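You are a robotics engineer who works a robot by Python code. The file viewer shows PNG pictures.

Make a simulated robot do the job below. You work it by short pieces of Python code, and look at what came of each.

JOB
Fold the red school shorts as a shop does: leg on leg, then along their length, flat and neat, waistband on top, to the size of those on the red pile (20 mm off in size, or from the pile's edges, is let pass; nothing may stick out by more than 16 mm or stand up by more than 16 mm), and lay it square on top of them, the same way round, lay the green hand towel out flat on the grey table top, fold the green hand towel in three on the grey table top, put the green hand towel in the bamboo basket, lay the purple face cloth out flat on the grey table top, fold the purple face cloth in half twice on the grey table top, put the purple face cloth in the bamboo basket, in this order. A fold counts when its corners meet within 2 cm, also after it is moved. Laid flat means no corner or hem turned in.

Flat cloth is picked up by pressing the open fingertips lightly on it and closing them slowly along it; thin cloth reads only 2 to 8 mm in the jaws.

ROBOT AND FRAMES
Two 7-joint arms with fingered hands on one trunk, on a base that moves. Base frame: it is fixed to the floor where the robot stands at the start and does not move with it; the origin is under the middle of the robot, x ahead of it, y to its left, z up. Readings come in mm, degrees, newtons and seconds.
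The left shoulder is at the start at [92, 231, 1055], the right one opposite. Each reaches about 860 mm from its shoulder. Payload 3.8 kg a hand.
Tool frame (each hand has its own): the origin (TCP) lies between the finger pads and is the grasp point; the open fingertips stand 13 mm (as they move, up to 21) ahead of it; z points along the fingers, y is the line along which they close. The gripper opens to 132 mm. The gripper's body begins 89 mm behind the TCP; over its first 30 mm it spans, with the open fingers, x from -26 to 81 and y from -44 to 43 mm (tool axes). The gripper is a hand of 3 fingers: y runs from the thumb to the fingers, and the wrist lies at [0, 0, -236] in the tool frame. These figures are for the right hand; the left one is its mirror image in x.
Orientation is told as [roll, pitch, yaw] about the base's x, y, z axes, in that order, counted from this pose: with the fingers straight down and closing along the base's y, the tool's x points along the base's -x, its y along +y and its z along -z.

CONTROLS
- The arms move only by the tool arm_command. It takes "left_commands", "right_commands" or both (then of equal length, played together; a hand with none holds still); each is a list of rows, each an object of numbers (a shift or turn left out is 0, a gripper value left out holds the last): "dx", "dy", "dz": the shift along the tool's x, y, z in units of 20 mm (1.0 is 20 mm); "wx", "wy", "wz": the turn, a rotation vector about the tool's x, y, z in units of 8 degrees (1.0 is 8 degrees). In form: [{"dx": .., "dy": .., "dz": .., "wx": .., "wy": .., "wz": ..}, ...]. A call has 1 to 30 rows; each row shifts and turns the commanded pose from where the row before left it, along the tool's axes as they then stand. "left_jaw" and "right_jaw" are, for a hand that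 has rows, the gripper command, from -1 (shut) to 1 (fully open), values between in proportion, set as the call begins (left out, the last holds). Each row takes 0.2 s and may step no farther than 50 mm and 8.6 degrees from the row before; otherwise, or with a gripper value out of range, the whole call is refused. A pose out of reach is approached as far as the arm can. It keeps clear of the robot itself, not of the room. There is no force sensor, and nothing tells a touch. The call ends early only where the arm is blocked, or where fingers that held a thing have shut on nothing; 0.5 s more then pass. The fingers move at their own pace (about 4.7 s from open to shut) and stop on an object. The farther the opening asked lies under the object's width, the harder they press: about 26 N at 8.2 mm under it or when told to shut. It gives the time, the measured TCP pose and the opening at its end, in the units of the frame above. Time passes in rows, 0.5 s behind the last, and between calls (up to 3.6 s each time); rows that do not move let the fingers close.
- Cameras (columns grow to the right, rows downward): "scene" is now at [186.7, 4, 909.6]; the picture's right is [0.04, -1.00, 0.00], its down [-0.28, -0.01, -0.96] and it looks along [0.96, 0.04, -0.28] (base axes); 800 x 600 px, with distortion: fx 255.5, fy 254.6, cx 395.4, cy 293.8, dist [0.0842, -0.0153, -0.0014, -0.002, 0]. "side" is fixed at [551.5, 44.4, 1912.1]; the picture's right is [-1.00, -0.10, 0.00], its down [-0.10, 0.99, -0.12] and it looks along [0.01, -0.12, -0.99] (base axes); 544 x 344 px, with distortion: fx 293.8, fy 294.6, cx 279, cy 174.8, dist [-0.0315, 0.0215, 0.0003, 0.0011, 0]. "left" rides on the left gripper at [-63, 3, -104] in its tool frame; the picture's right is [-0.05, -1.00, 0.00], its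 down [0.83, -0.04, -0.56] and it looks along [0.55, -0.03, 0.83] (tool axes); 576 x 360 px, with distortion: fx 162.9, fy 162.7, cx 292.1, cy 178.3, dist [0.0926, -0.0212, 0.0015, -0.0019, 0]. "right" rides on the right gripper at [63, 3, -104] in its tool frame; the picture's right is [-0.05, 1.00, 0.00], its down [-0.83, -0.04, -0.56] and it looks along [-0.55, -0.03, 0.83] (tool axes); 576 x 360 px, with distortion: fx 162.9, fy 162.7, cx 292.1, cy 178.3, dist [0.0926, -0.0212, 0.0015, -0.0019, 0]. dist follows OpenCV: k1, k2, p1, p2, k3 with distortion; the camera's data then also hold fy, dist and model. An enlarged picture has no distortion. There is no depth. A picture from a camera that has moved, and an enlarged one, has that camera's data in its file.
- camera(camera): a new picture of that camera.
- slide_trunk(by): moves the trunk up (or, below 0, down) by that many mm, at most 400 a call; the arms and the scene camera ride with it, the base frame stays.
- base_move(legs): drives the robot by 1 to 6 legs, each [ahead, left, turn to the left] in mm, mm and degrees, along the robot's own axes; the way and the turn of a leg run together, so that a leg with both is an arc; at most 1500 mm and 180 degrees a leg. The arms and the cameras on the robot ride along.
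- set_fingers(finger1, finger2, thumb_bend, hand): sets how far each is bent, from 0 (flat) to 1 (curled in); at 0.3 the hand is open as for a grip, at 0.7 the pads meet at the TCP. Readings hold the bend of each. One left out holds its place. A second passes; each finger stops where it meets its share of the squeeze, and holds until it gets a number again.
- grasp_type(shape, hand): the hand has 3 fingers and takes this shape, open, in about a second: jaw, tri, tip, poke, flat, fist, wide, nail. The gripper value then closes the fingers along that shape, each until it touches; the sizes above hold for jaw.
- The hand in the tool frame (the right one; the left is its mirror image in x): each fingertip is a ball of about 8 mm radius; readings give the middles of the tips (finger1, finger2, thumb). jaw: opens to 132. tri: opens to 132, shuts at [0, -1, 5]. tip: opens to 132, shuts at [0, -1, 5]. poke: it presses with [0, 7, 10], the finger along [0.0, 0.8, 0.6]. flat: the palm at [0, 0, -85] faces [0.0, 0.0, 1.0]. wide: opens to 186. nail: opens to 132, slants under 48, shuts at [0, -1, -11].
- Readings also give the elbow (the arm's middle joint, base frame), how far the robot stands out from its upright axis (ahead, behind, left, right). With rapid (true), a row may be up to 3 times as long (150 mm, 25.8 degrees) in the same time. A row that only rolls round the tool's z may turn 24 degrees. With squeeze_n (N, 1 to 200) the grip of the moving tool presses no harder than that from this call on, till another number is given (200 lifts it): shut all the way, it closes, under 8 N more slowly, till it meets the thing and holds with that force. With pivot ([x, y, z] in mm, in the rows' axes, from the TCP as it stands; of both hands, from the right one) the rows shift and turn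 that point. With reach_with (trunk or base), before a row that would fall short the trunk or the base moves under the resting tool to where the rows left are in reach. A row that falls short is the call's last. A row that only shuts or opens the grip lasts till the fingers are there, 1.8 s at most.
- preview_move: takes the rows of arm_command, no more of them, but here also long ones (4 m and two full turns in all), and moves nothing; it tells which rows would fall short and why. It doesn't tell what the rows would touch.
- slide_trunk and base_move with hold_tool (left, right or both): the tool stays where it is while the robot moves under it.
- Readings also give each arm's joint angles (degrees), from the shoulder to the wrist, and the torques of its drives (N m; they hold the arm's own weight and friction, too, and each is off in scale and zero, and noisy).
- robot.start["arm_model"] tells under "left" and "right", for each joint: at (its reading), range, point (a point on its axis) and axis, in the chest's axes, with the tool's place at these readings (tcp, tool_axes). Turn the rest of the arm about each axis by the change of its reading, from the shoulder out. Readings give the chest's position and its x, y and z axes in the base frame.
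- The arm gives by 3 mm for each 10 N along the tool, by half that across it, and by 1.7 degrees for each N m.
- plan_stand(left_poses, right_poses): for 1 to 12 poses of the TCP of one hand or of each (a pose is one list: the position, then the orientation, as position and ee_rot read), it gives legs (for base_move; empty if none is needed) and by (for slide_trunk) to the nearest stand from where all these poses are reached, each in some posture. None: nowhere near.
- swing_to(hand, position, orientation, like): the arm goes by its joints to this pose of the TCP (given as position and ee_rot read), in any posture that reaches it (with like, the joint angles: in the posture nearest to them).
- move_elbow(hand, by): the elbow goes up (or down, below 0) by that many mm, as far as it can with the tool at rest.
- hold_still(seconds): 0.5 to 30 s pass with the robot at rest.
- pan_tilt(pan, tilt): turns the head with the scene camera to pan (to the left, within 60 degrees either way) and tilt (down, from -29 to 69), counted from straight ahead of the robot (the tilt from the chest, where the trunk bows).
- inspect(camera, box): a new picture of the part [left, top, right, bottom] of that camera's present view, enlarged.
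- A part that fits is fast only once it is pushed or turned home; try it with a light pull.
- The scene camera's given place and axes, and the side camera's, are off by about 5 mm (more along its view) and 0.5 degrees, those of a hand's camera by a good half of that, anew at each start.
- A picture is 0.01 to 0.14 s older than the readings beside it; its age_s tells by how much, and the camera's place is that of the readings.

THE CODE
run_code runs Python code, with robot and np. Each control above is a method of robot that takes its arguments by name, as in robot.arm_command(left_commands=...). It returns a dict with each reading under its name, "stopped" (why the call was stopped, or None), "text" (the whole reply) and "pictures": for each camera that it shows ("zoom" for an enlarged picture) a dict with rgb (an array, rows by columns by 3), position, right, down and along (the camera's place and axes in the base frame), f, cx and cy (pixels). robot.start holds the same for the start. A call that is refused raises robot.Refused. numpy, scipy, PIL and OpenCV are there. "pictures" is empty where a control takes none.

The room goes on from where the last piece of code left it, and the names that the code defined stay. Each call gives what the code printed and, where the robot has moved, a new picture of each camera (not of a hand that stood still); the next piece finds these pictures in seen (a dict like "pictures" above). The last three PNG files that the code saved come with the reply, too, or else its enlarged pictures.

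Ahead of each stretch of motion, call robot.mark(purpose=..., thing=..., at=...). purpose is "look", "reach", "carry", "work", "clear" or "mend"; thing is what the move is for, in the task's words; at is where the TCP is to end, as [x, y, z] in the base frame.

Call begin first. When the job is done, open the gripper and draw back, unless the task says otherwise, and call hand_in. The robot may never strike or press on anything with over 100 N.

Request:
begin()

```text
The code runs in /workdir/runs/start0.
time_s: 0.0
left_position: [336.2, 155.8, 1084.4]
left_ee_rot: [-0.2, -0.4, -0.1]
left_width: 131.9
left_shape: jaw
left_bend: [0.3, 0.3, 0.3]
left_fingertips: [[-12.3, 73.3, 5.5], [12.6, 74.5, 5.0], [-0.1, -75.8, 4.2]]
left_joint angles: [156.1, 77.6, -75.9, 118.8, -44.9, 103.2, -8.6]
left_joint torques: [9.48, -1.27, 3.71, -3.57, -0.09, 0.16, 0.04]
left_elbow: [272.1, 435.0, 1230.9]
right_position: [273.6, -123.7, 1151.3]
right_ee_rot: [0.4, 0.0, 0.3]
right_width: 131.9
right_shape: jaw
right_bend: [0.3, 0.3, 0.3]
right_fingertips: [[12.6, 74.1, 5.0], [-12.3, 74.0, 5.3], [0.5, -75.2, 4.5]]
right_joint angles: [162.0, 69.8, -66.0, 113.0, 145.9, -109.3, 3.5]
right_joint torques: [8.67, -1.03, 4.05, -4.84, 0.17, 0.01, 0.01]
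right_elbow: [275.1, -397.8, 1265.2]
trunk travel left (down, up): [-338.0, 144.0]
robot x, y, heading: [0.1, -3.3, 0.1]
stands out: [420.0, 280.0, 500.0, 470.0]
chest position: [48.8, -0.1, 1037.4]
chest axes: [[0.8659, 0.0, -0.5002], [0.0, 1.0, 0.0], [0.5002, 0.0, 0.8659]]
head pan, tilt: [2.4, 16.1]
at 0 s; pictures: scene, right, left, side
```

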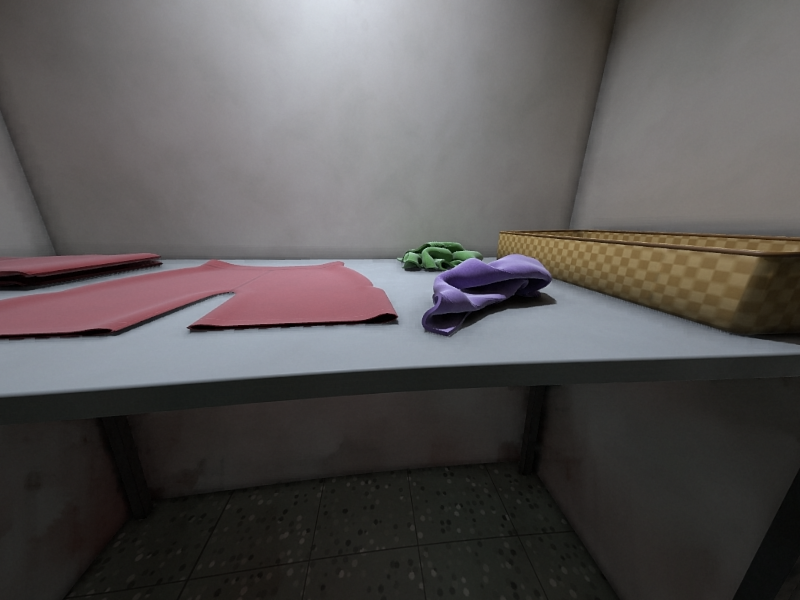

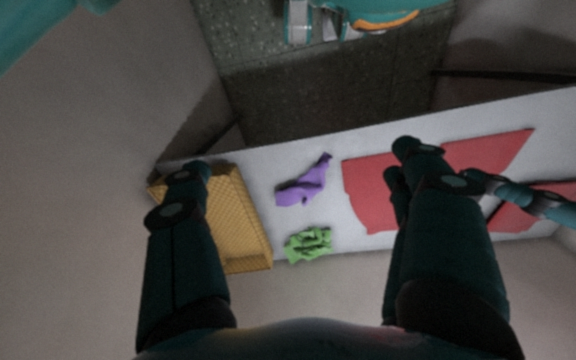

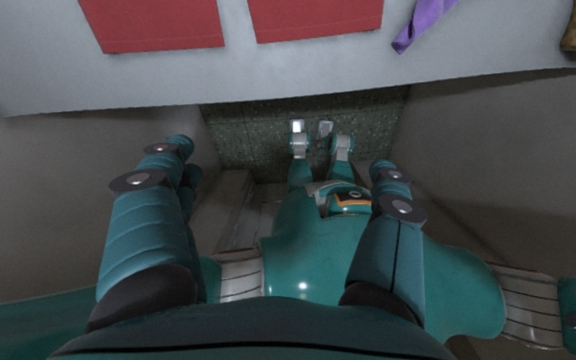

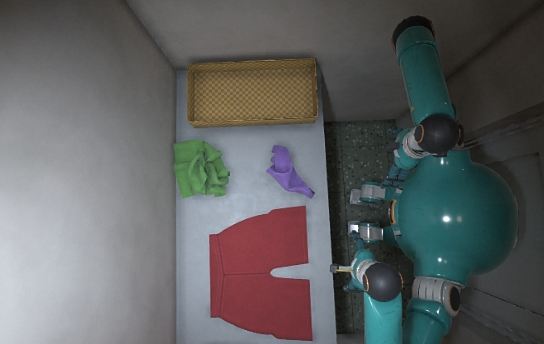

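```python
import cv2, json
from PIL import Image
s=robot.start
print(s.keys())
for k,v in s.items():
    if k not in ('pictures','text'): print(k, v)
for c,p in s['pictures'].items():
    print(c,{k:v for k,v in p.items() if k!='rgb'})
Image.fromarray(s['pictures']['side']['rgb']).resize((1632,1032),Image.LANCZOS).save('side.png')
Image.fromarray(s['pictures']['scene']['rgb']).resize((1600,1200),Image.LANCZOS).save('scene.png')
Image.fromarray(s['pictures']['right']['rgb']).resize((1728,1080),Image.LANCZOS).save('right.png')
```

```text
dict_keys(['stopped', 'text', 'time_s', 'left_position', 'left_ee_rot', 'left_width', 'left_shape', 'left_bend', 'left_fingertips', 'left_joint angles', 'left_joint torques', 'left_elbow', 'right_position', 'right_ee_rot', 'right_width', 'right_shape', 'right_bend', 'right_fingertips', 'right_joint angles', 'right_joint torques', 'right_elbow', 'trunk travel left (down, up)', 'robot x, y, heading', 'stands out', 'chest position', 'chest axes', 'head pan, tilt', 'pictures', 'arm_model'])
stopped None
time_s 0.0
left_position [336.2, 155.8, 1084.4]
left_ee_rot [-0.2, -0.4, -0.1]
left_width 131.9
left_shape jaw
left_bend [0.3, 0.3, 0.3]
left_fingertips [[-12.3, 73.3, 5.5], [12.6, 74.5, 5.0], [-0.1, -75.8, 4.2]]
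left_joint angles [156.1, 77.6, -75.9, 118.8, -44.9, 103.2, -8.6]
left_joint torques [9.48, -1.27, 3.71, -3.57, -0.09, 0.16, 0.04]
left_elbow [272.1, 435.0, 1230.9]
right_position [273.6, -123.7, 1151.3]
right_ee_rot [0.4, 0.0, 0.3]
right_width 131.9
right_shape jaw
right_bend [0.3, 0.3, 0.3]
right_fingertips [[12.6, 74.1, 5.0], [-12.3, 74.0, 5.3], [0.5, -75.2, 4.5]]
right_joint angles [162.0, 69.8, -66.0, 113.0, 145.9, -109.3, 3.5]
right_joint torques [8.67, -1.03, 4.05, -4.84, 0.17, 0.01, 0.01]
right_elbow [275.1, -397.8, 1265.2]
trunk travel left (down, up) [-338.0, 144.0]
robot x, y, heading [0.1, -3.3, 0.1]
stands out [420.0, 280.0, 500.0, 470.0]
chest position [48.8, -0.1, 1037.4]
chest axes [[0.8659, 0.0, -0.5002], [0.0, 1.0, 0.0], [0.5002, 0.0, 0.8659]]
head pan, tilt [2.4, 16.1]
arm_model {'left': {'at': [156.07, 77.62, -75.87, 118.81, -44.89, 103.17, -8.63], 'range': [[-66.0, 170.0], [-23.0, 147.0], [-147.0, 147.0], [2.0, 144.0], [-164.0, 164.0], [-115.0, 115.0], [-172.0, 172.0]], 'point': [[20.0, 173.9, 0.0], [28.3, 231.4, 37.3], [47.6, 298.8, 103.8], [96.3, 435.2, 279.5], [103.9, 351.4, 333.1], [105.5, 156.7, 388.4], [133.4, 156.5, 340.9]], 'axis': [[0.0, -0.9553, -0.2955], [-0.9141, -0.1199, 0.3875], [-0.2002, -0.6976, -0.688], [0.9725, -0.0562, -0.226], [-0.0078, 0.962, -0.2728], [0.8532, 0.1487, 0.5], [-0.506, 0.0037, 0.8625]], 'slides': [False, False, False, False, False, False, False], 'tcp': [225.1, 155.9, 184.5], 'tool_axes': [[-0.8625, 0.0013, -0.5061], [0.003, 1.0, -0.0025], [0.506, -0.0037, -0.8625]]}, 'right': {'at': [161.98, 69.81, -66.02, 112.97, 145.87, -109.25, 3.5], 'range': [[-66.0, 170.0], [-23.0, 147.0], [-147.0, 147.0], [2.0, 144.0], [-164.0, 164.0], [-115.0, 115.0], [-172.0, 172.0]], 'point': [[20.0, -173.9, 0.0], [26.3, -231.2, 38.0], [44.5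, -288.1, 114.1], [82.1, -398.1, 309.8], [64.2, -315.7, 363.0], [19.2, -125.6, 415.7], [46.7, -125.2, 368.0]], 'axis': [[0.0, -0.9553, 0.2955], [0.9509, -0.0914, -0.2956], [0.1878, -0.5885, 0.7864], [-0.9688, -0.2429, 0.0496], [-0.2223, 0.9397, 0.26], [0.8635, 0.0659, 0.5001], [0.5007, 0.0071, -0.8656]], 'slides': [False, False, False, False, False, False, False], 'tcp': [137.5, -123.9, 211.1], 'tool_axes': [[-0.8656, -0.005, -0.5008], [-0.0078, 1.0, 0.0036], [0.5007, 0.0071, -0.8656]]}}
scene {'position': array([186.7,   4. , 909.6]), 'right': array([ 0.0413, -0.9991,  0.    ]), 'down': array([-0.2774, -0.0115, -0.9607]), 'along': array([ 0.9599,  0.0397, -0.2776]), 'f': 255.5, 'cx': 395.4, 'cy': 293.8, 'fy': 254.6, 'dist': array([ 0.0842, -0.0153, -0.0014, -0.002 ,  0.    ]), 'model': 'radial', 'age_s': 0.045}
right {'position': array([ 210.9, -121.9, 1255.9]), 'right': array([0.0461, 0.9989, 0.0082]), 'down': array([ 0.8306, -0.0429,  0.5552]), 'along': array([ 0.555 , -0.0188, -0.8317]), 'f': 162.9, 'cx': 292.1, 'cy': 178.3, 'fy': 162.7, 'dist': array([ 0.0926, -0.0212,  0.0015, -0.0019,  0.    ]), 'model': 'radial', 'age_s': 0.055}
left {'position': array([ 398.7,  159.8, 1189.4]), 'right': array([ 0.0513, -0.9987,  0.0029]), 'down': array([-0.8343, -0.0412,  0.5498]), 'along': array([-0.5489, -0.0307, -0.8353]), 'f': 162.9, 'cx': 292.1, 'cy': 178.3, 'fy': 162.7, 'dist': array([ 0.0926, -0.0212,  0.0015, -0.0019,  0.    ]), 'model': 'radial', 'age_s': 0.027}
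side {'position': array([ 551.5,   44.4, 1912.1]), 'right': array([-0.9952, -0.098 ,  0.    ]), 'down': array([-0.0972,  0.9876, -0.1235]), 'along': array([ 0.0121, -0.1229, -0.9923]), 'f': 293.8, 'cx': 279.0, 'cy': 174.8, 'fy': 294.6, 'dist': array([-0.0315,  0.0215,  0.0003,  0.0011,  0.    ]), 'model': 'radial', 'age_s': 0.029}
at 0 s; pictures: side.png, scene.png, right.png
```

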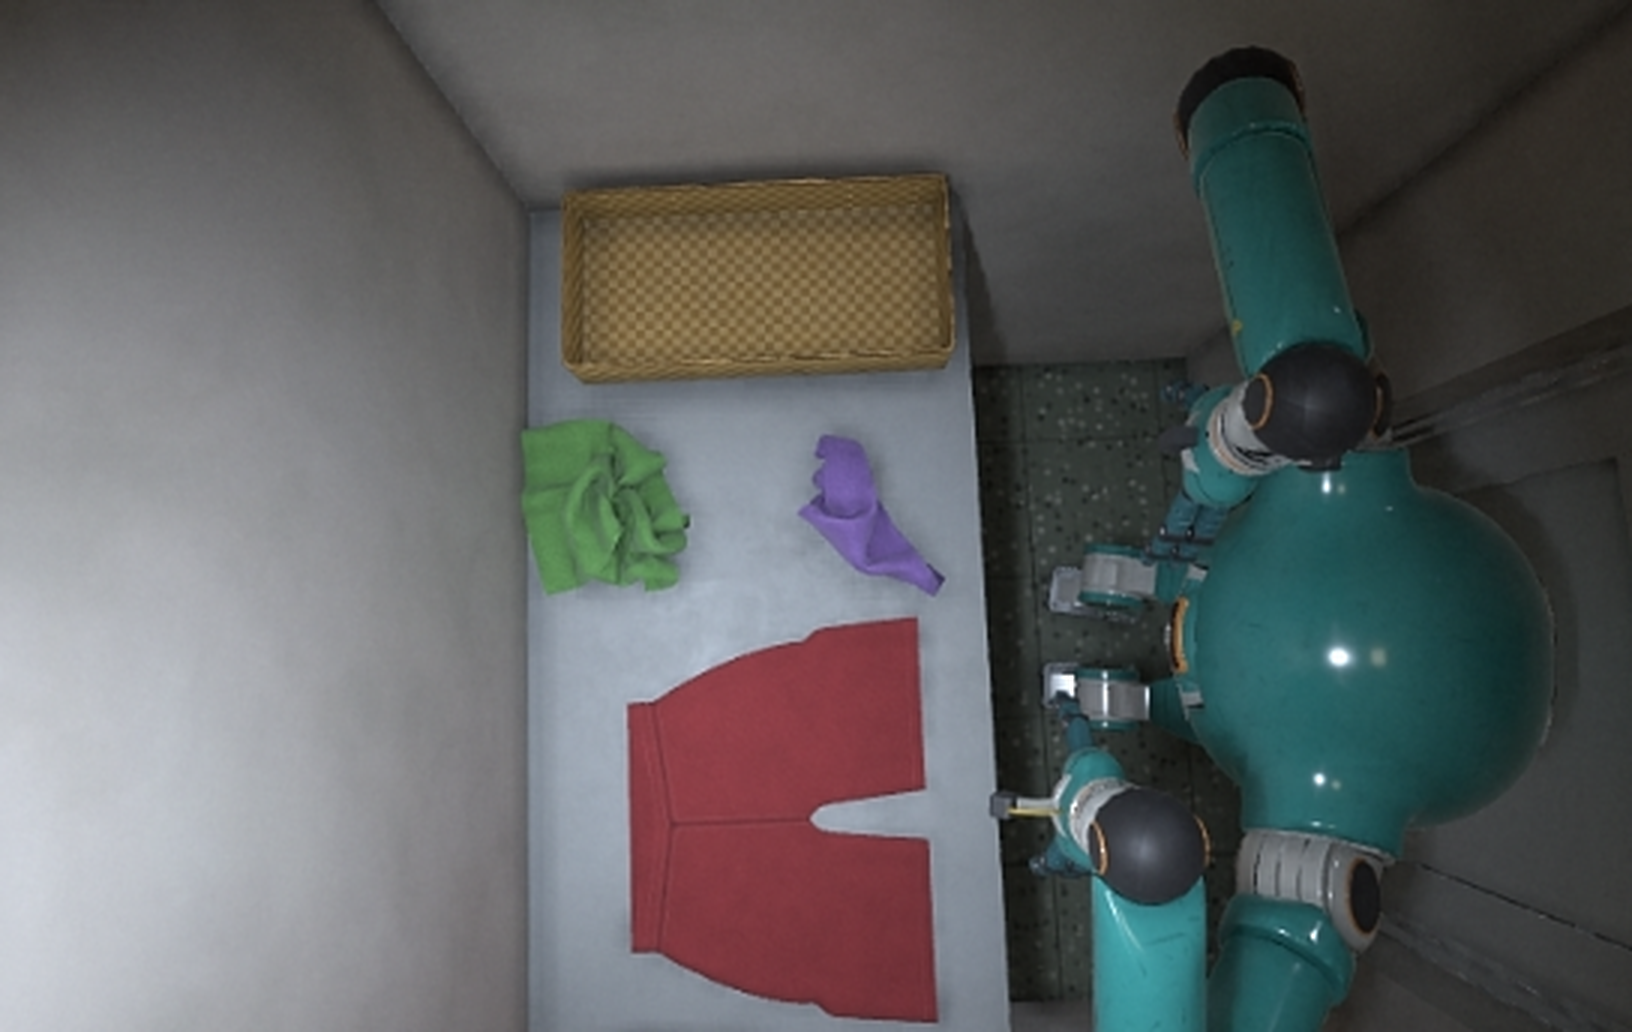

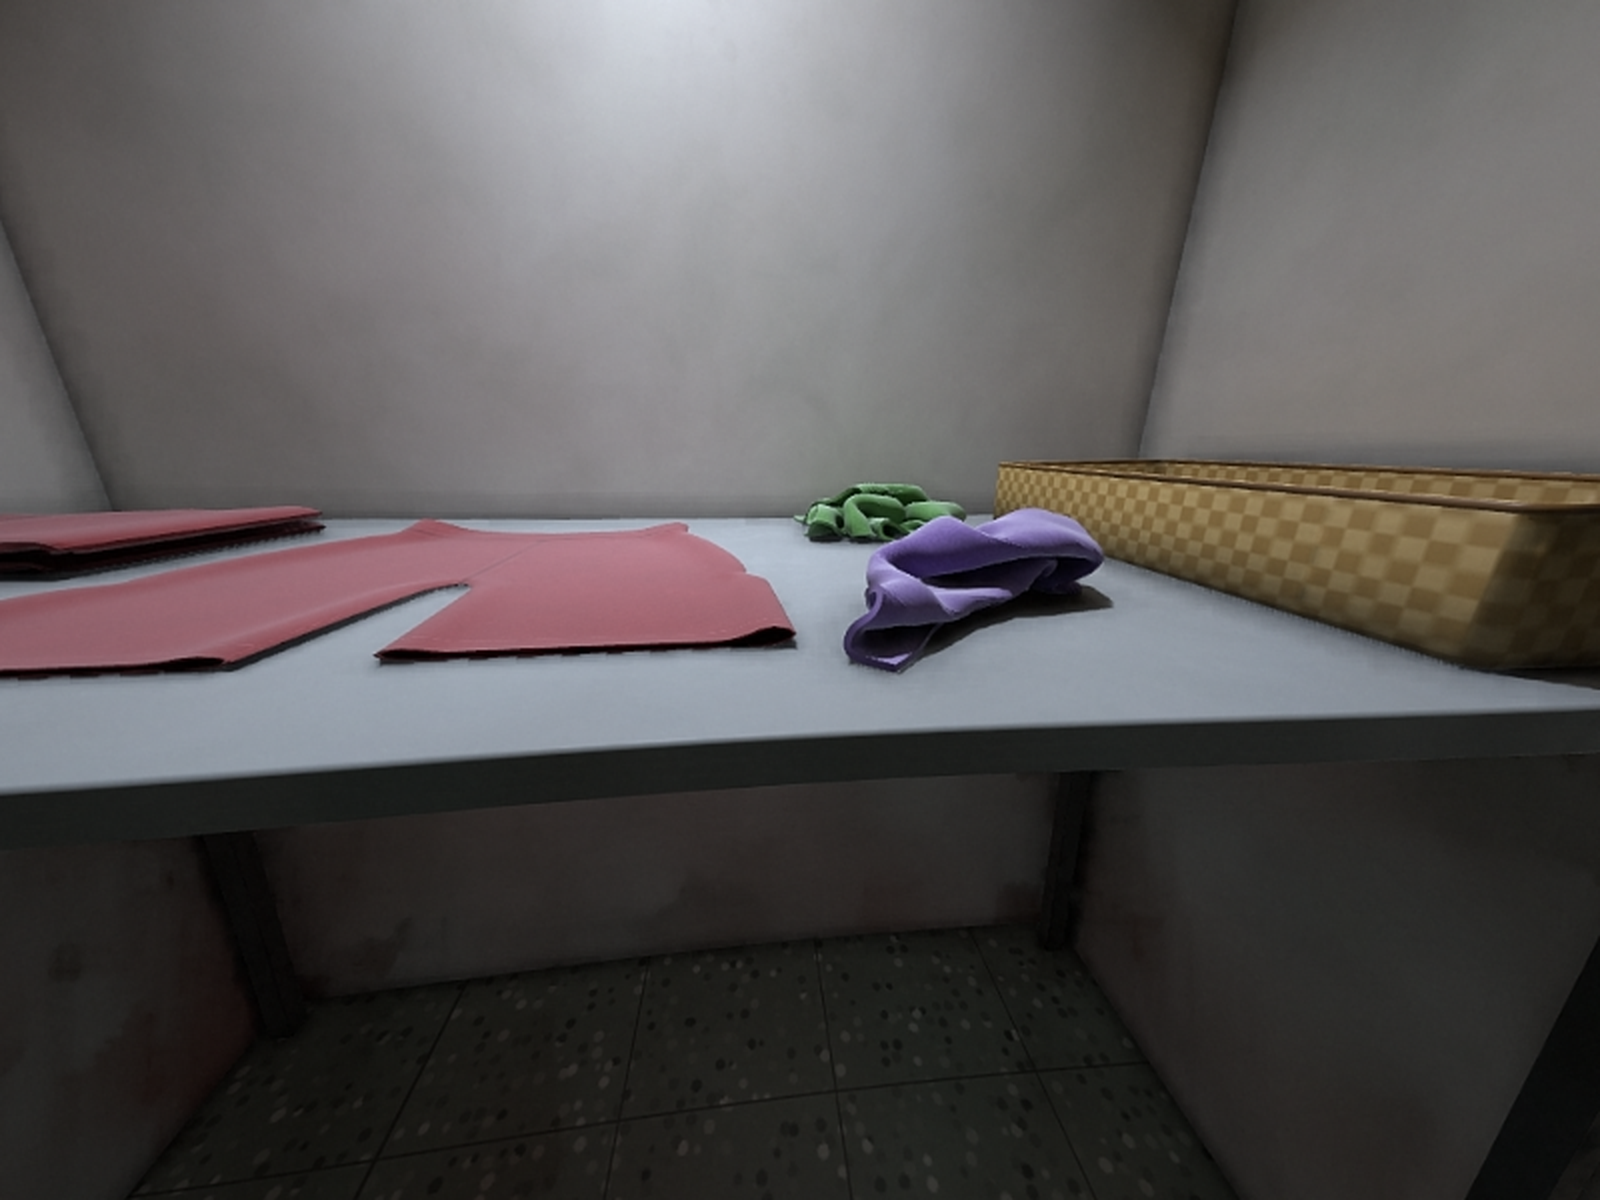

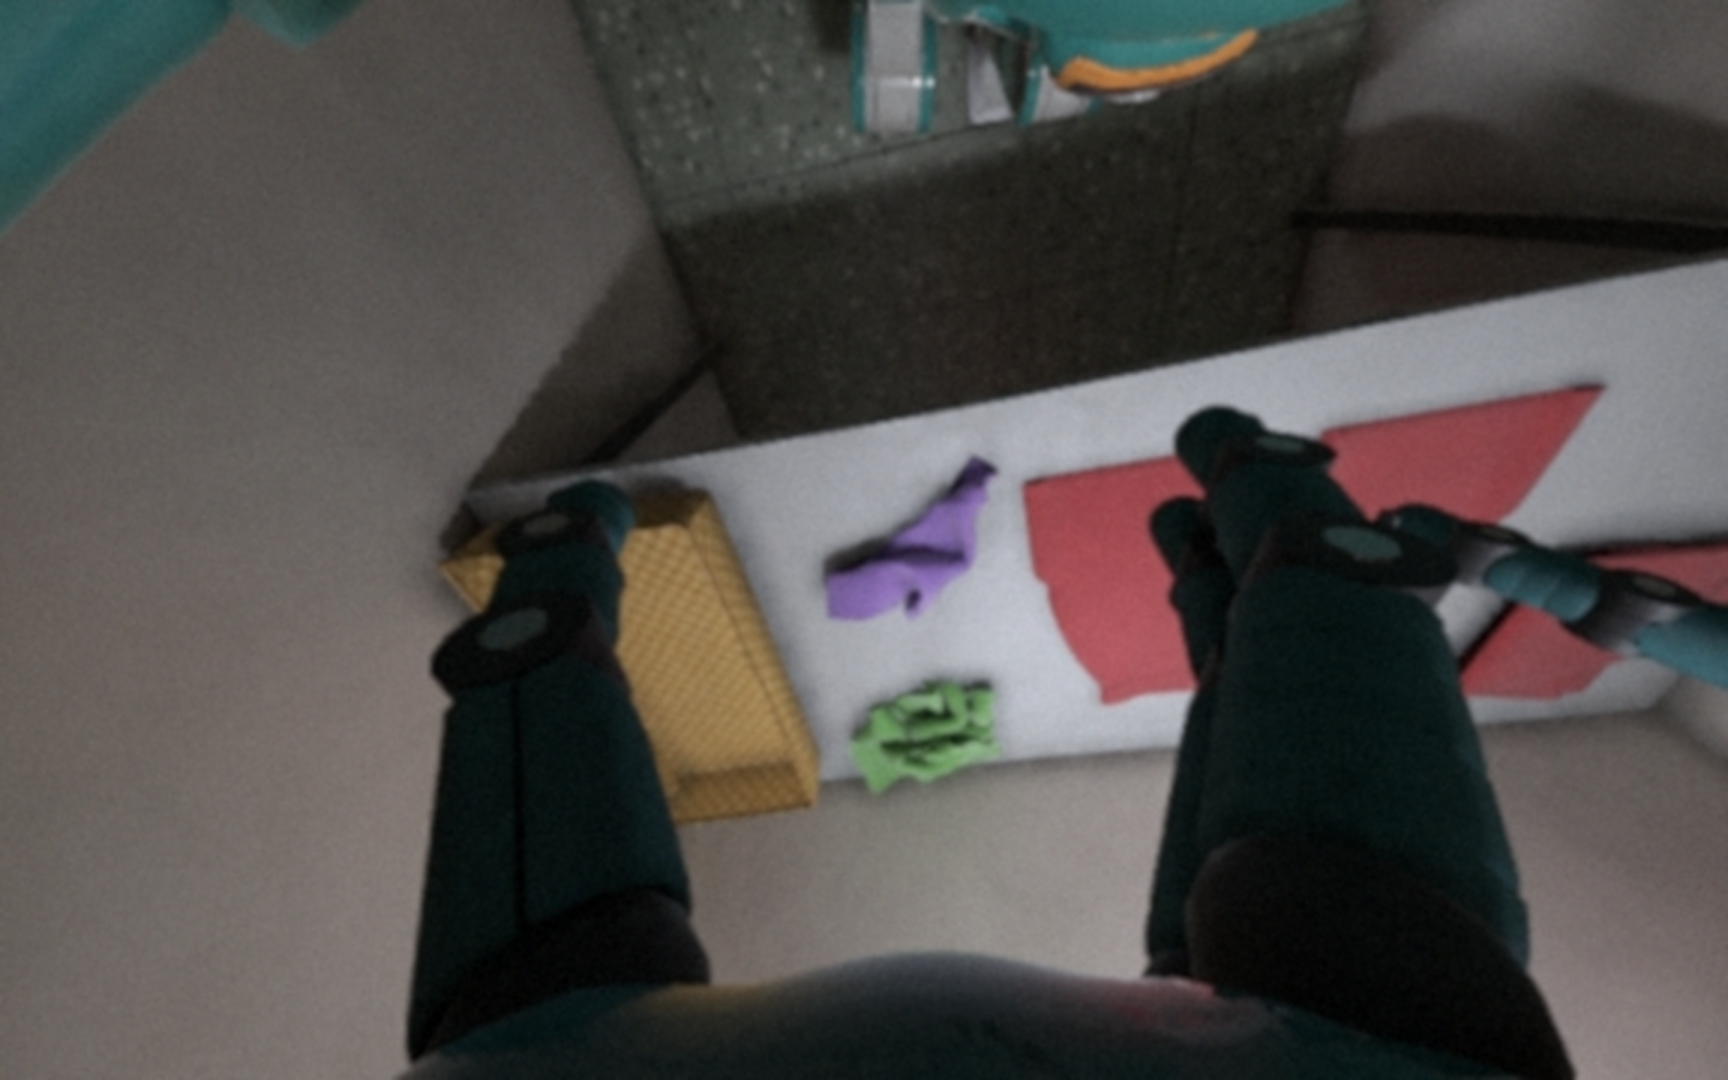

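```python
def camK(p):
    return np.array([[p['f'],0,p['cx']],[0,p.get('fy',p['f']),p['cy']],[0,0,1.]])
def camD(p):
    d=p.get('dist',None)
    return np.zeros(5) if d is None else np.array(d,float)
def camR(p):
    return np.array([p['right'],p['down'],p['along']],float)  # rows
def rays(p,uv):
    uv=np.array(uv,float).reshape(-1,1,2)
    n=cv2.undistortPointsIter(uv,camK(p),camD(p),None,None,(cv2.TERM_CRITERIA_COUNT|cv2.TERM_CRITERIA_EPS,100,1e-9)).reshape(-1,2)
    d=np.c_[n,np.ones(len(n))]@camR(p)
    return d/np.linalg.norm(d,axis=1,keepdims=True)
def onplane(p,uv,z):
    d=rays(p,uv); o=np.array(p['position'],float)
    t=(z-o[2])/d[:,2]
    return o+d*t[:,None]
def proj(p,P):
    P=np.array(P,float).reshape(-1,3)
    c=(P-np.array(p['position'],float))@camR(p).T
    x=c[:,0]/c[:,2]; y=c[:,1]/c[:,2]
    k1,k2,p1,p2,k3=camD(p)
    r2=x*x+y*y; f=1+k1*r2+k2*r2*r2+k3*r2**3
    xd=x*f+2*p1*x*y+p2*(r2+2*x*x); yd=y*f+p1*(r2+2*y*y)+2*p2*x*y
    K=camK(p)
    uv=np.c_[K[0,0]*xd+K[0,2],K[1,1]*yd+K[1,2]]
    bad=(c[:,2]<=1)|((r2>3.6)&(abs(k1)>0))
    uv[bad]=-1e4
    return uv
def tri(obs):
    A=np.zeros((3,3));b=np.zeros(3);L=[]
    for p,uv in obs:
        d=rays(p,[uv])[0];o=np.array(p['position'],float)
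        M=np.eye(3)-np.outer(d,d);A+=M;b+=M@o;L.append((M,o))
    X=np.linalg.solve(A,b)
    return X,[round(float(np.linalg.norm(M@(X-o))),1) for M,o in L]
np.set_printoptions(precision=1,suppress=True,linewidth=150)
P0=s['pictures']
def u3(x,y): return ((x+.5)/3-.5,(y+.5)/3-.5)
def u2(x,y): return ((x+.5)/2-.5,(y+.5)/2-.5)
print(tri([(P0['side'],u3(917,618)),(P0['scene'],u2(795,640)),(P0['right'],u3(1025,483))]))
print(tri([(P0['side'],u3(917,618)),(P0['scene'],u2(795,640))]))
print(tri([(P0['side'],u3(925,788)),(P0['scene'],u2(376,657))]))
print(tri([(P0['side'],u3(929,840)),(P0['scene'],u2(230,664))]))
print(tri([(P0['side'],u3(936,1021)),(P0['right'],u3(1604,386)),(P0['left'],(104,53))]))
print(tri([(P0['side'],u3(628,704)),(P0['scene'],u2(686,525))]))
print(tri([(P0['side'],u3(632,952)),(P0['scene'],u2(420,522))]))
z=robot.inspect(camera='scene',box=[0,220,200,320])
Image.fromarray(z['pictures']['zoom']['rgb']).save('z1.png'); print({k:v for k,v in z['pictures']['zoom'].items() if k!='rgb'},z['pictures']['zoom']['rgb'].shape)
z2=robot.inspect(camera='side',box=[190,190,340,344])
Image.fromarray(z2['pictures']['zoom']['rgb']).save('z2.png')
z3=robot.inspect(camera='side',box=[160,110,330,220])
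Image.fromarray(z3['pictures']['zoom']['rgb']).save('z3.png')
```

```text
(array([454.2,  16.3, 803.9]), [3.2, 3.9, 6.7])
(array([455.1,  13.1, 801.5]), [0.1, 0.1])
(array([426.2, 219.9, 801.7]), [1.5, 1.5])
(array([416.7, 280. , 801.8]), [0.3, 0.3])
(array([389.9, 486. , 811.7]), [2.9, 7.8, 5.0])
(array([800.6, 155.2, 810.3]), [1.8, 1.8])
(array([759.3, 441. , 815.6]), [0.2, 0.2])
{'position': array([186.7,   4. , 909.6]), 'right': array([ 0., -1.,  0.]), 'down': array([-0.3, -0. , -1. ]), 'along': array([ 1. ,  0. , -0.3]), 'f': 1209.3, 'cx': 1680.0, 'cy': 407.2, 'age_s': 0.045} (602, 800, 3)
at 0 s; pictures: z1.png, z2.png, z3.png
```

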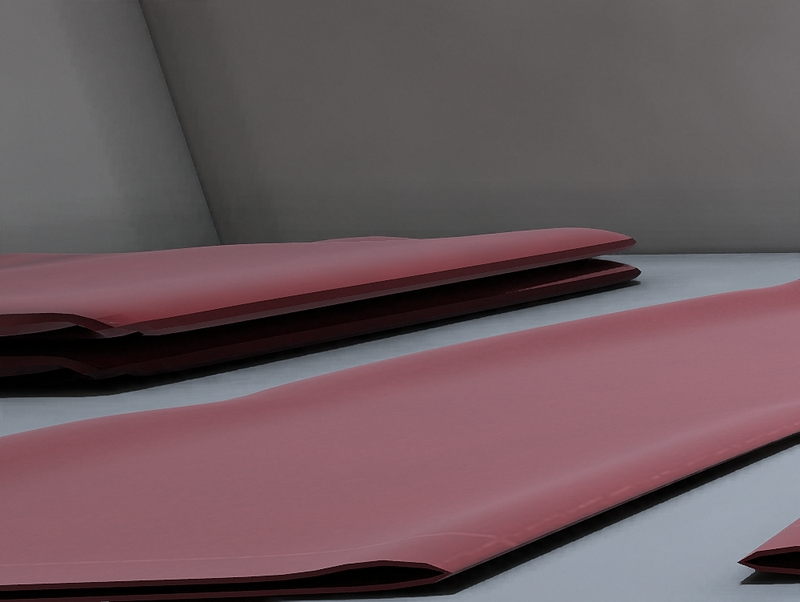

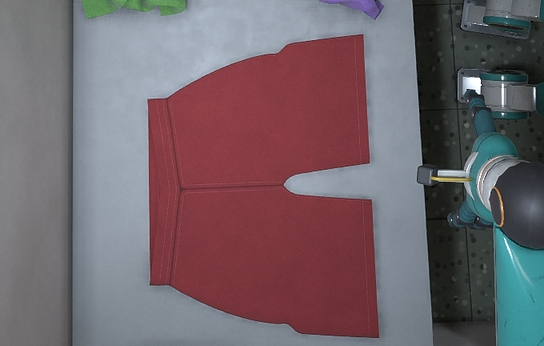

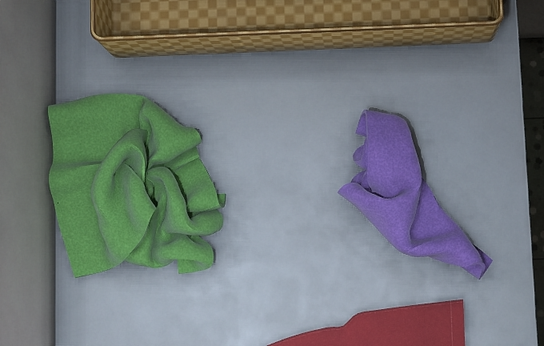

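```python
ZT=799.
def topview(p,xr,yr,z=ZT,sc=2.0,grid=50,pts=None):
    # picture: up=+x, left=+y
    xs=np.arange(xr[1],xr[0],-1/sc); ys=np.arange(yr[1],yr[0],-1/sc)
    X,Y=np.meshgrid(xs,ys,indexing='ij')
    uv=proj(p,np.c_[X.ravel(),Y.ravel(),np.full(X.size,z)]).astype(np.float32)
    im=cv2.remap(np.ascontiguousarray(p['rgb']),uv[:,0].reshape(X.shape),uv[:,1].reshape(X.shape),cv2.INTER_CUBIC)
    im=np.ascontiguousarray(im)
    if grid:
        ov=im.copy()
        for x in range(int(np.ceil(xr[0]/grid)*grid),int(xr[1])+1,grid):
            r=int(round((xr[1]-x)*sc)); cv2.line(ov,(0,r),(im.shape[1],r),(255,255,0),1)
        for y in range(int(np.ceil(yr[0]/grid)*grid),int(yr[1])+1,grid):
            c=int(round((yr[1]-y)*sc)); cv2.line(ov,(c,0),(c,im.shape[0]),(255,255,0),1)
        im=cv2.addWeighted(ov,.3,im,.7,0)
        for x in range(int(np.ceil(xr[0]/grid)*grid),int(xr[1])+1,grid):
            r=int(round((xr[1]-x)*sc)); cv2.putText(im,str(x),(2,r-2),0,.45,(255,255,0),1,cv2.LINE_AA)
        for y in range(int(np.ceil(yr[0]/grid)*grid),int(yr[1])+1,grid):
            c=int(round((yr[1]-y)*sc)); cv2.putText(im,str(y),(c+2,12),0,.45,(255,255,0),1,cv2.LINE_AA)
    if pts is not None:
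        for q in pts:
            cv2.drawMarker(im,(int(round((yr[1]-q[1])*sc)),int(round((xr[1]-q[0])*sc))),(0,255,255),cv2.MARKER_CROSS,12,1)
    return im
def sv(im,name): Image.fromarray(im).save(name)
sv(topview(P0['side'],(250,1050),(-650,600),sc=1.3),'t1.png')
sv(topview(P0['right'],(200,1050),(-650,1100),z=810,sc=0.9),'t2.png')
sv(topview(P0['scene'],(200,1050),(-650,1100),z=803,sc=0.9),'t3.png')
```

```text
at 0 s; pictures: t1.png, t2.png, t3.png
```

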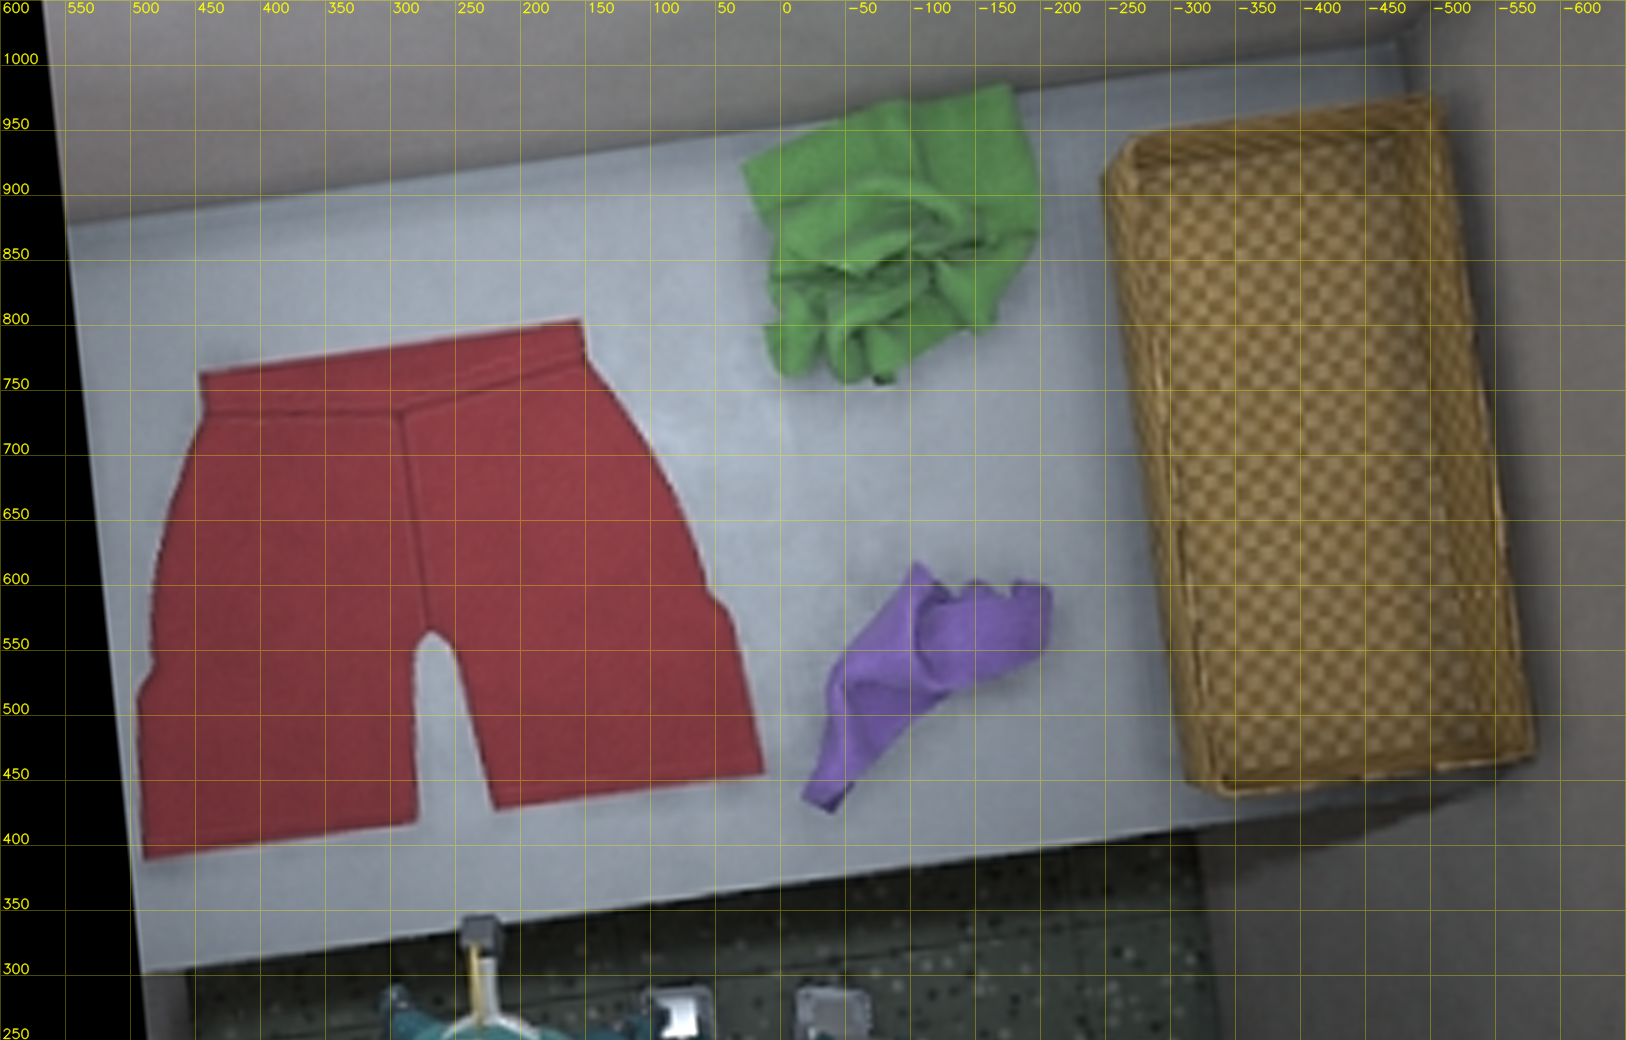

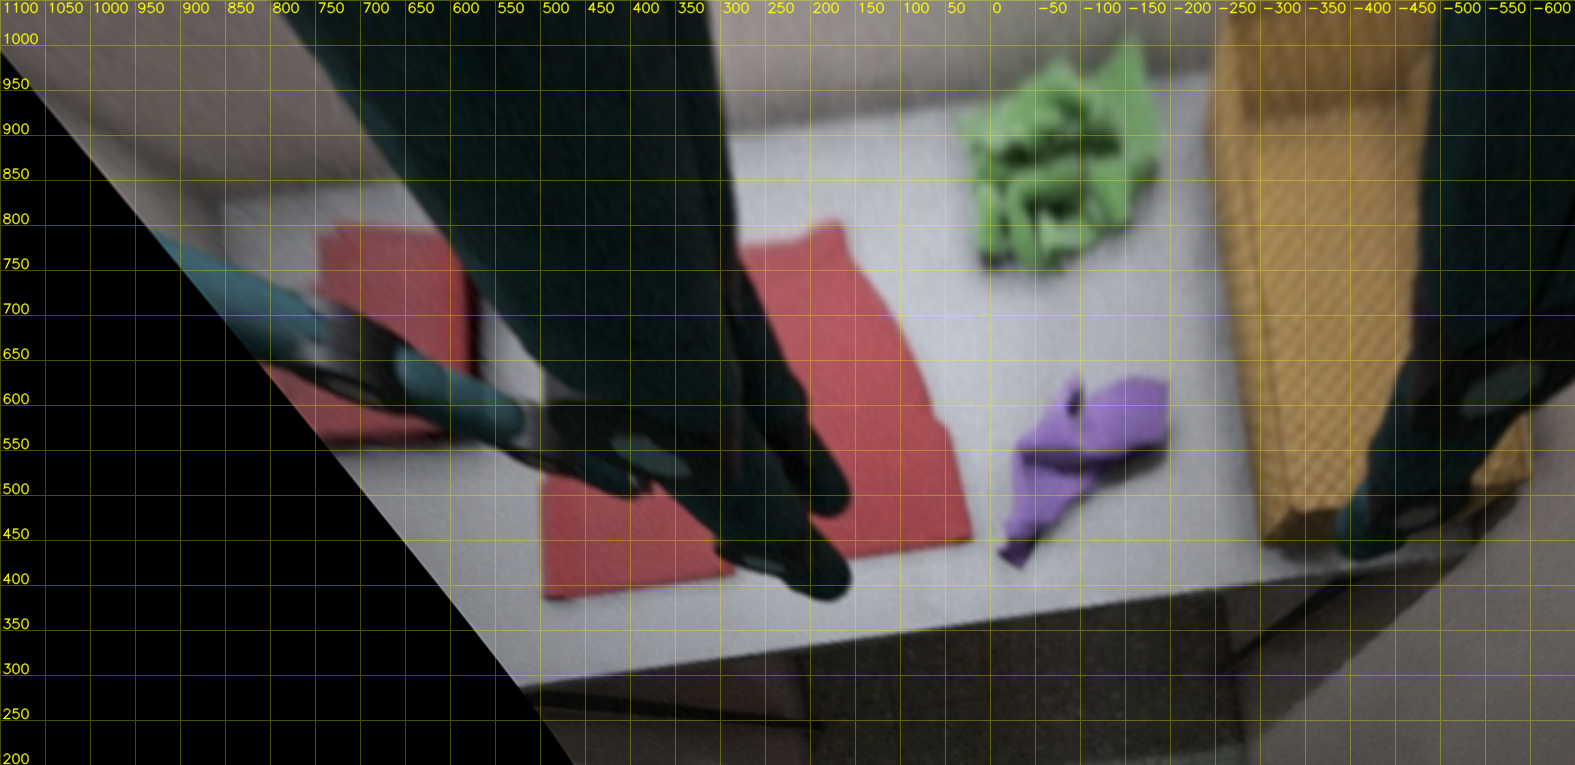

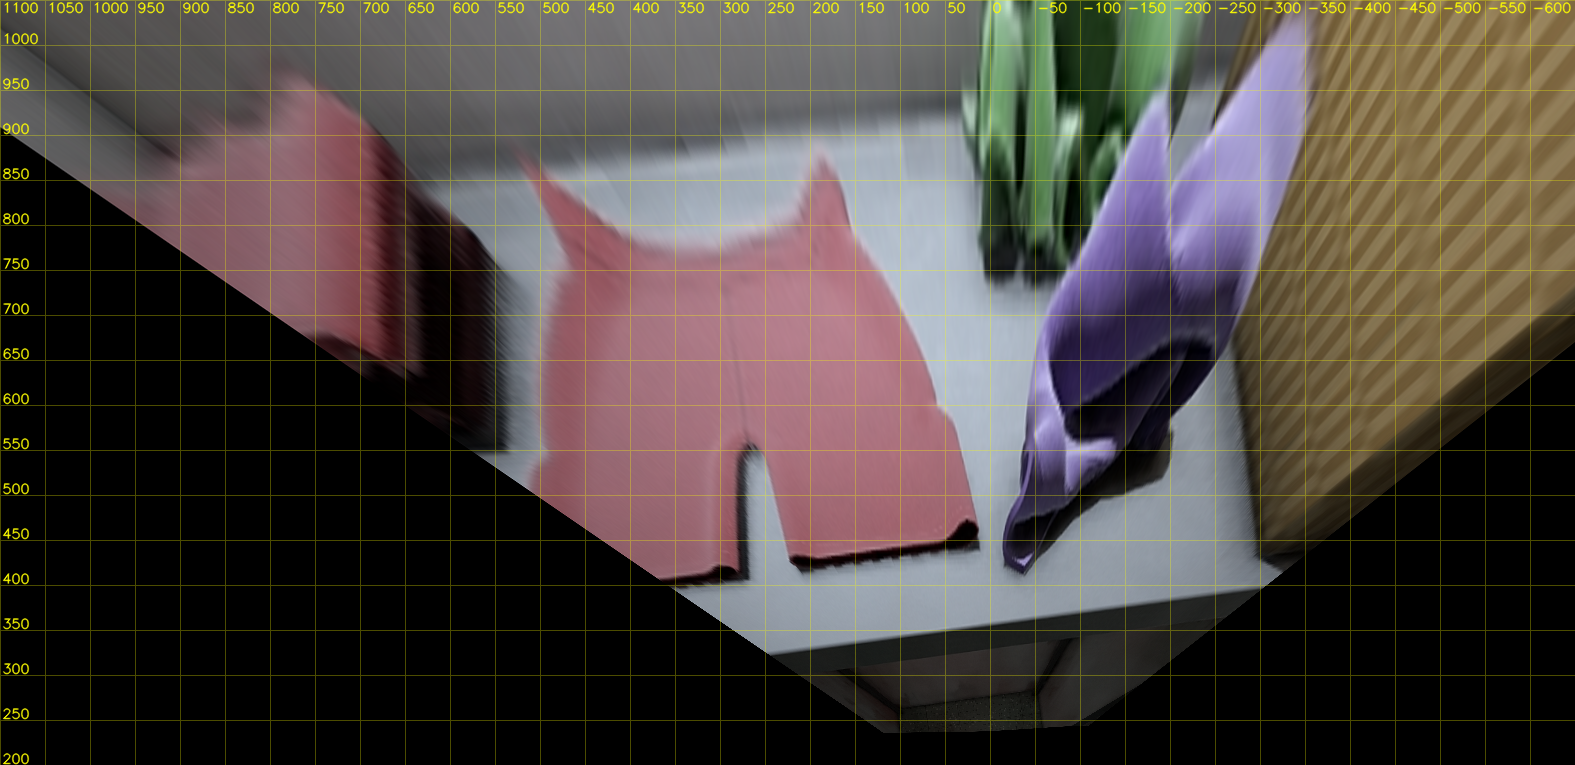

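```python
Image.fromarray(P0['left']['rgb']).resize((1728,1080),Image.LANCZOS).save('l.png')
z=robot.inspect(camera='left',box=[220,90,440,300]); sv(z['pictures']['zoom']['rgb'],'z1.png')
z=robot.inspect(camera='side',box=[310,120,544,344]); sv(z['pictures']['zoom']['rgb'],'z2.png')
print(z['text'])
import inspect as _i
print([m for m in dir(robot) if not m.startswith('_')])
```

```text
1.53 times; it has an f, cx and cy of its own
['Refused', 'start']
at 0 s; pictures: l.png, z1.png, z2.png
```

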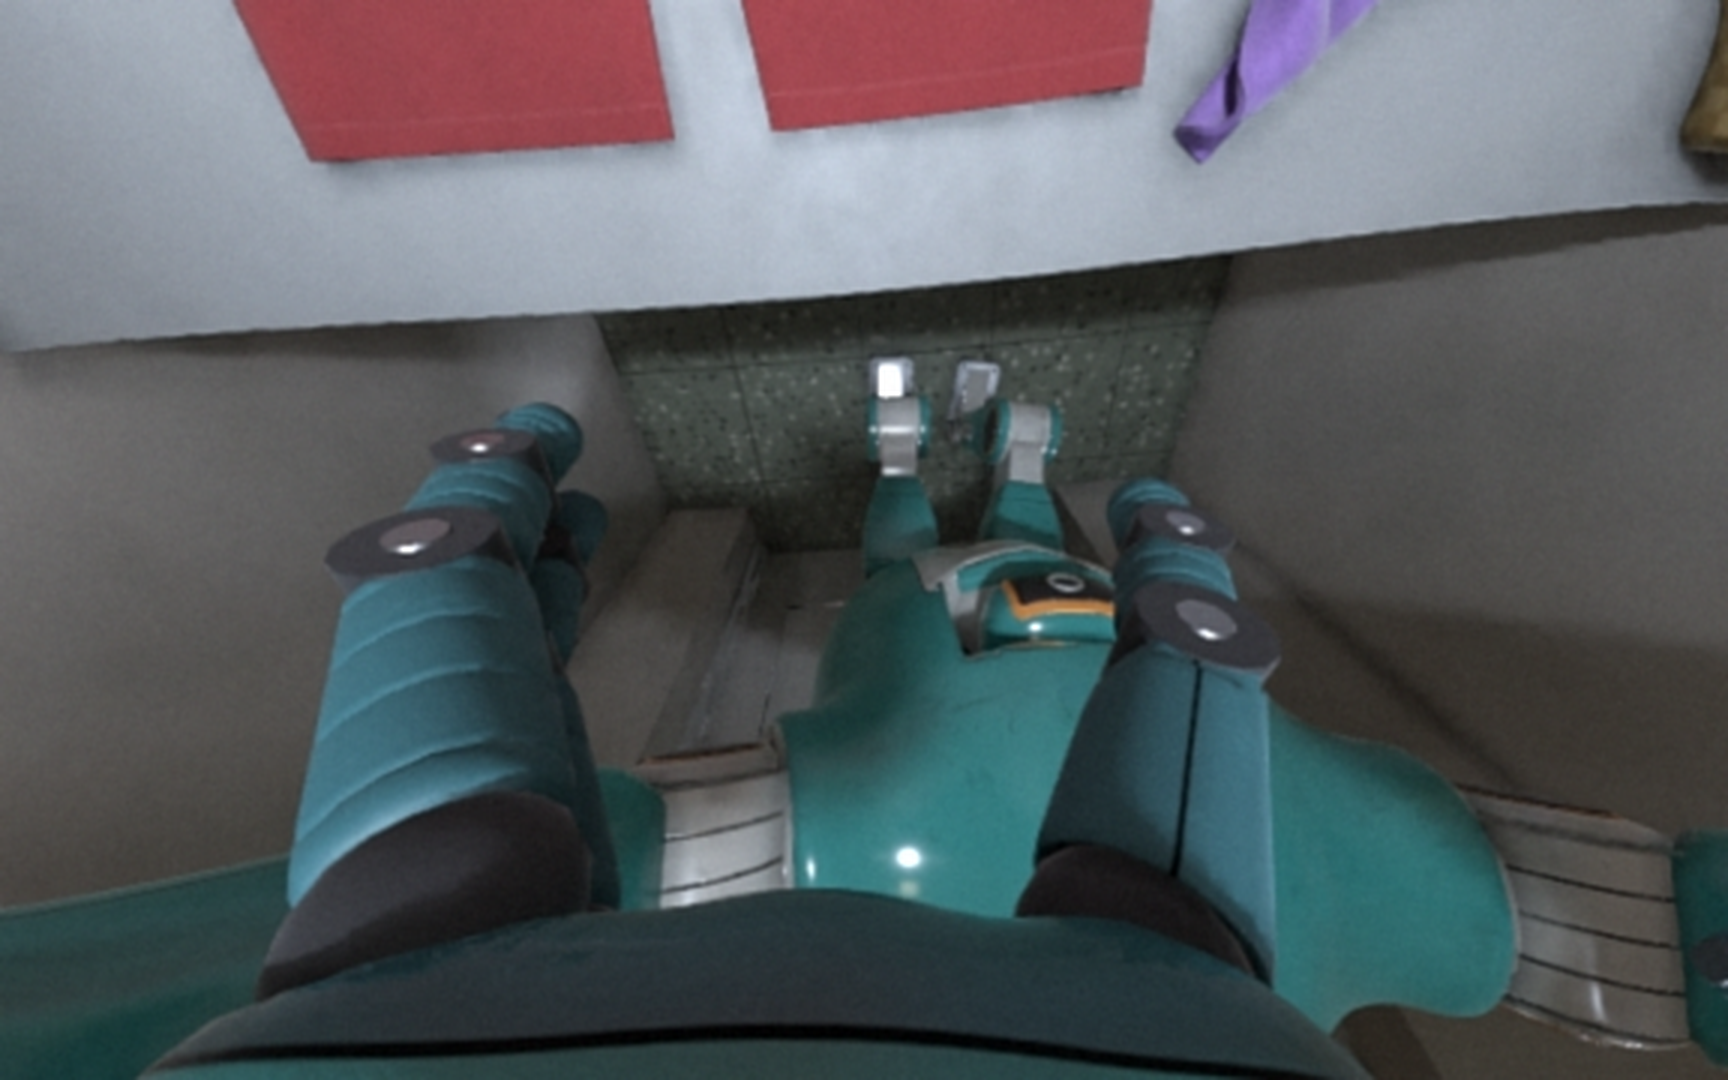

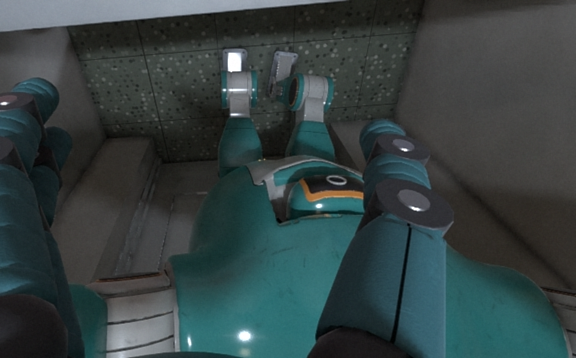

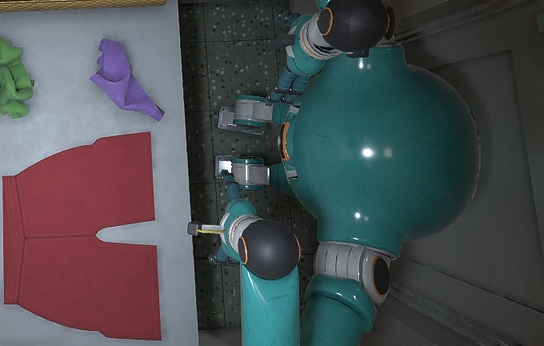

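```python
def show(r,keys=None):
    for k,v in r.items():
        if k in('pictures','text','arm_model'): continue
        if keys and not any(q in k for q in keys): continue
        print(k,v)
robot.mark(purpose='look',thing='red pile',at=[336,156,1220])
r=robot.slide_trunk(by=135); show(r)
r=robot.pan_tilt(pan=45,tilt=22); show(r,['head','stopped'])
LAST=r
z=robot.inspect(camera='scene',box=[280,220,480,370]); sv(z['pictures']['zoom']['rgb'],'z1.png'); Z1=z['pictures']['zoom']
```

```text
stopped None
time_s 2.2
left_position [337.9, 155.7, 1217.2]
left_ee_rot [-0.2, -0.2, -0.2]
left_width 131.9
left_shape jaw
left_bend [0.3, 0.3, 0.3]
left_fingertips [[-12.3, 73.3, 5.5], [12.6, 74.5, 5.0], [-0.1, -75.8, 4.2]]
left_joint angles [108.9, 63.2, -47.7, 109.9, -57.8, 114.9, -7.8]
left_joint torques [12.69, 3.29, 4.62, -1.91, 0.01, 0.21, 0.05]
left_elbow [276.9, 413.8, 1313.1]
right_position [276.1, -123.5, 1284.4]
right_ee_rot [0.6, 0.2, 0.3]
right_width 131.9
right_shape jaw
right_bend [0.3, 0.3, 0.3]
right_fingertips [[12.6, 74.1, 5.0], [-12.3, 74.0, 5.3], [0.5, -75.2, 4.5]]
right_joint angles [124.2, 61.2, -51.0, 107.0, 135.2, -114.9, 0.6]
right_joint torques [11.49, 2.17, 4.91, -3.95, 0.24, -0.06, 0.06]
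right_elbow [259.0, -386.0, 1374.0]
trunk travel left (down, up) [-473.0, 9.0]
robot x, y, heading [0.1, -3.3, 0.1]
stands out [430.0, 280.0, 480.0, 460.0]
chest position [-8.3, 0.1, 1176.4]
chest axes [[0.986, 0.0, -0.167], [0.0, 1.0, 0.0], [0.167, 0.0, 0.986]]
head pan, tilt [2.4, 16.1]
stopped None
robot x, y, heading [0.1, -3.3, 0.1]
head pan, tilt [45.0, 22.0]
at 4 s; pictures: scene, right, left, side, z1.png
```

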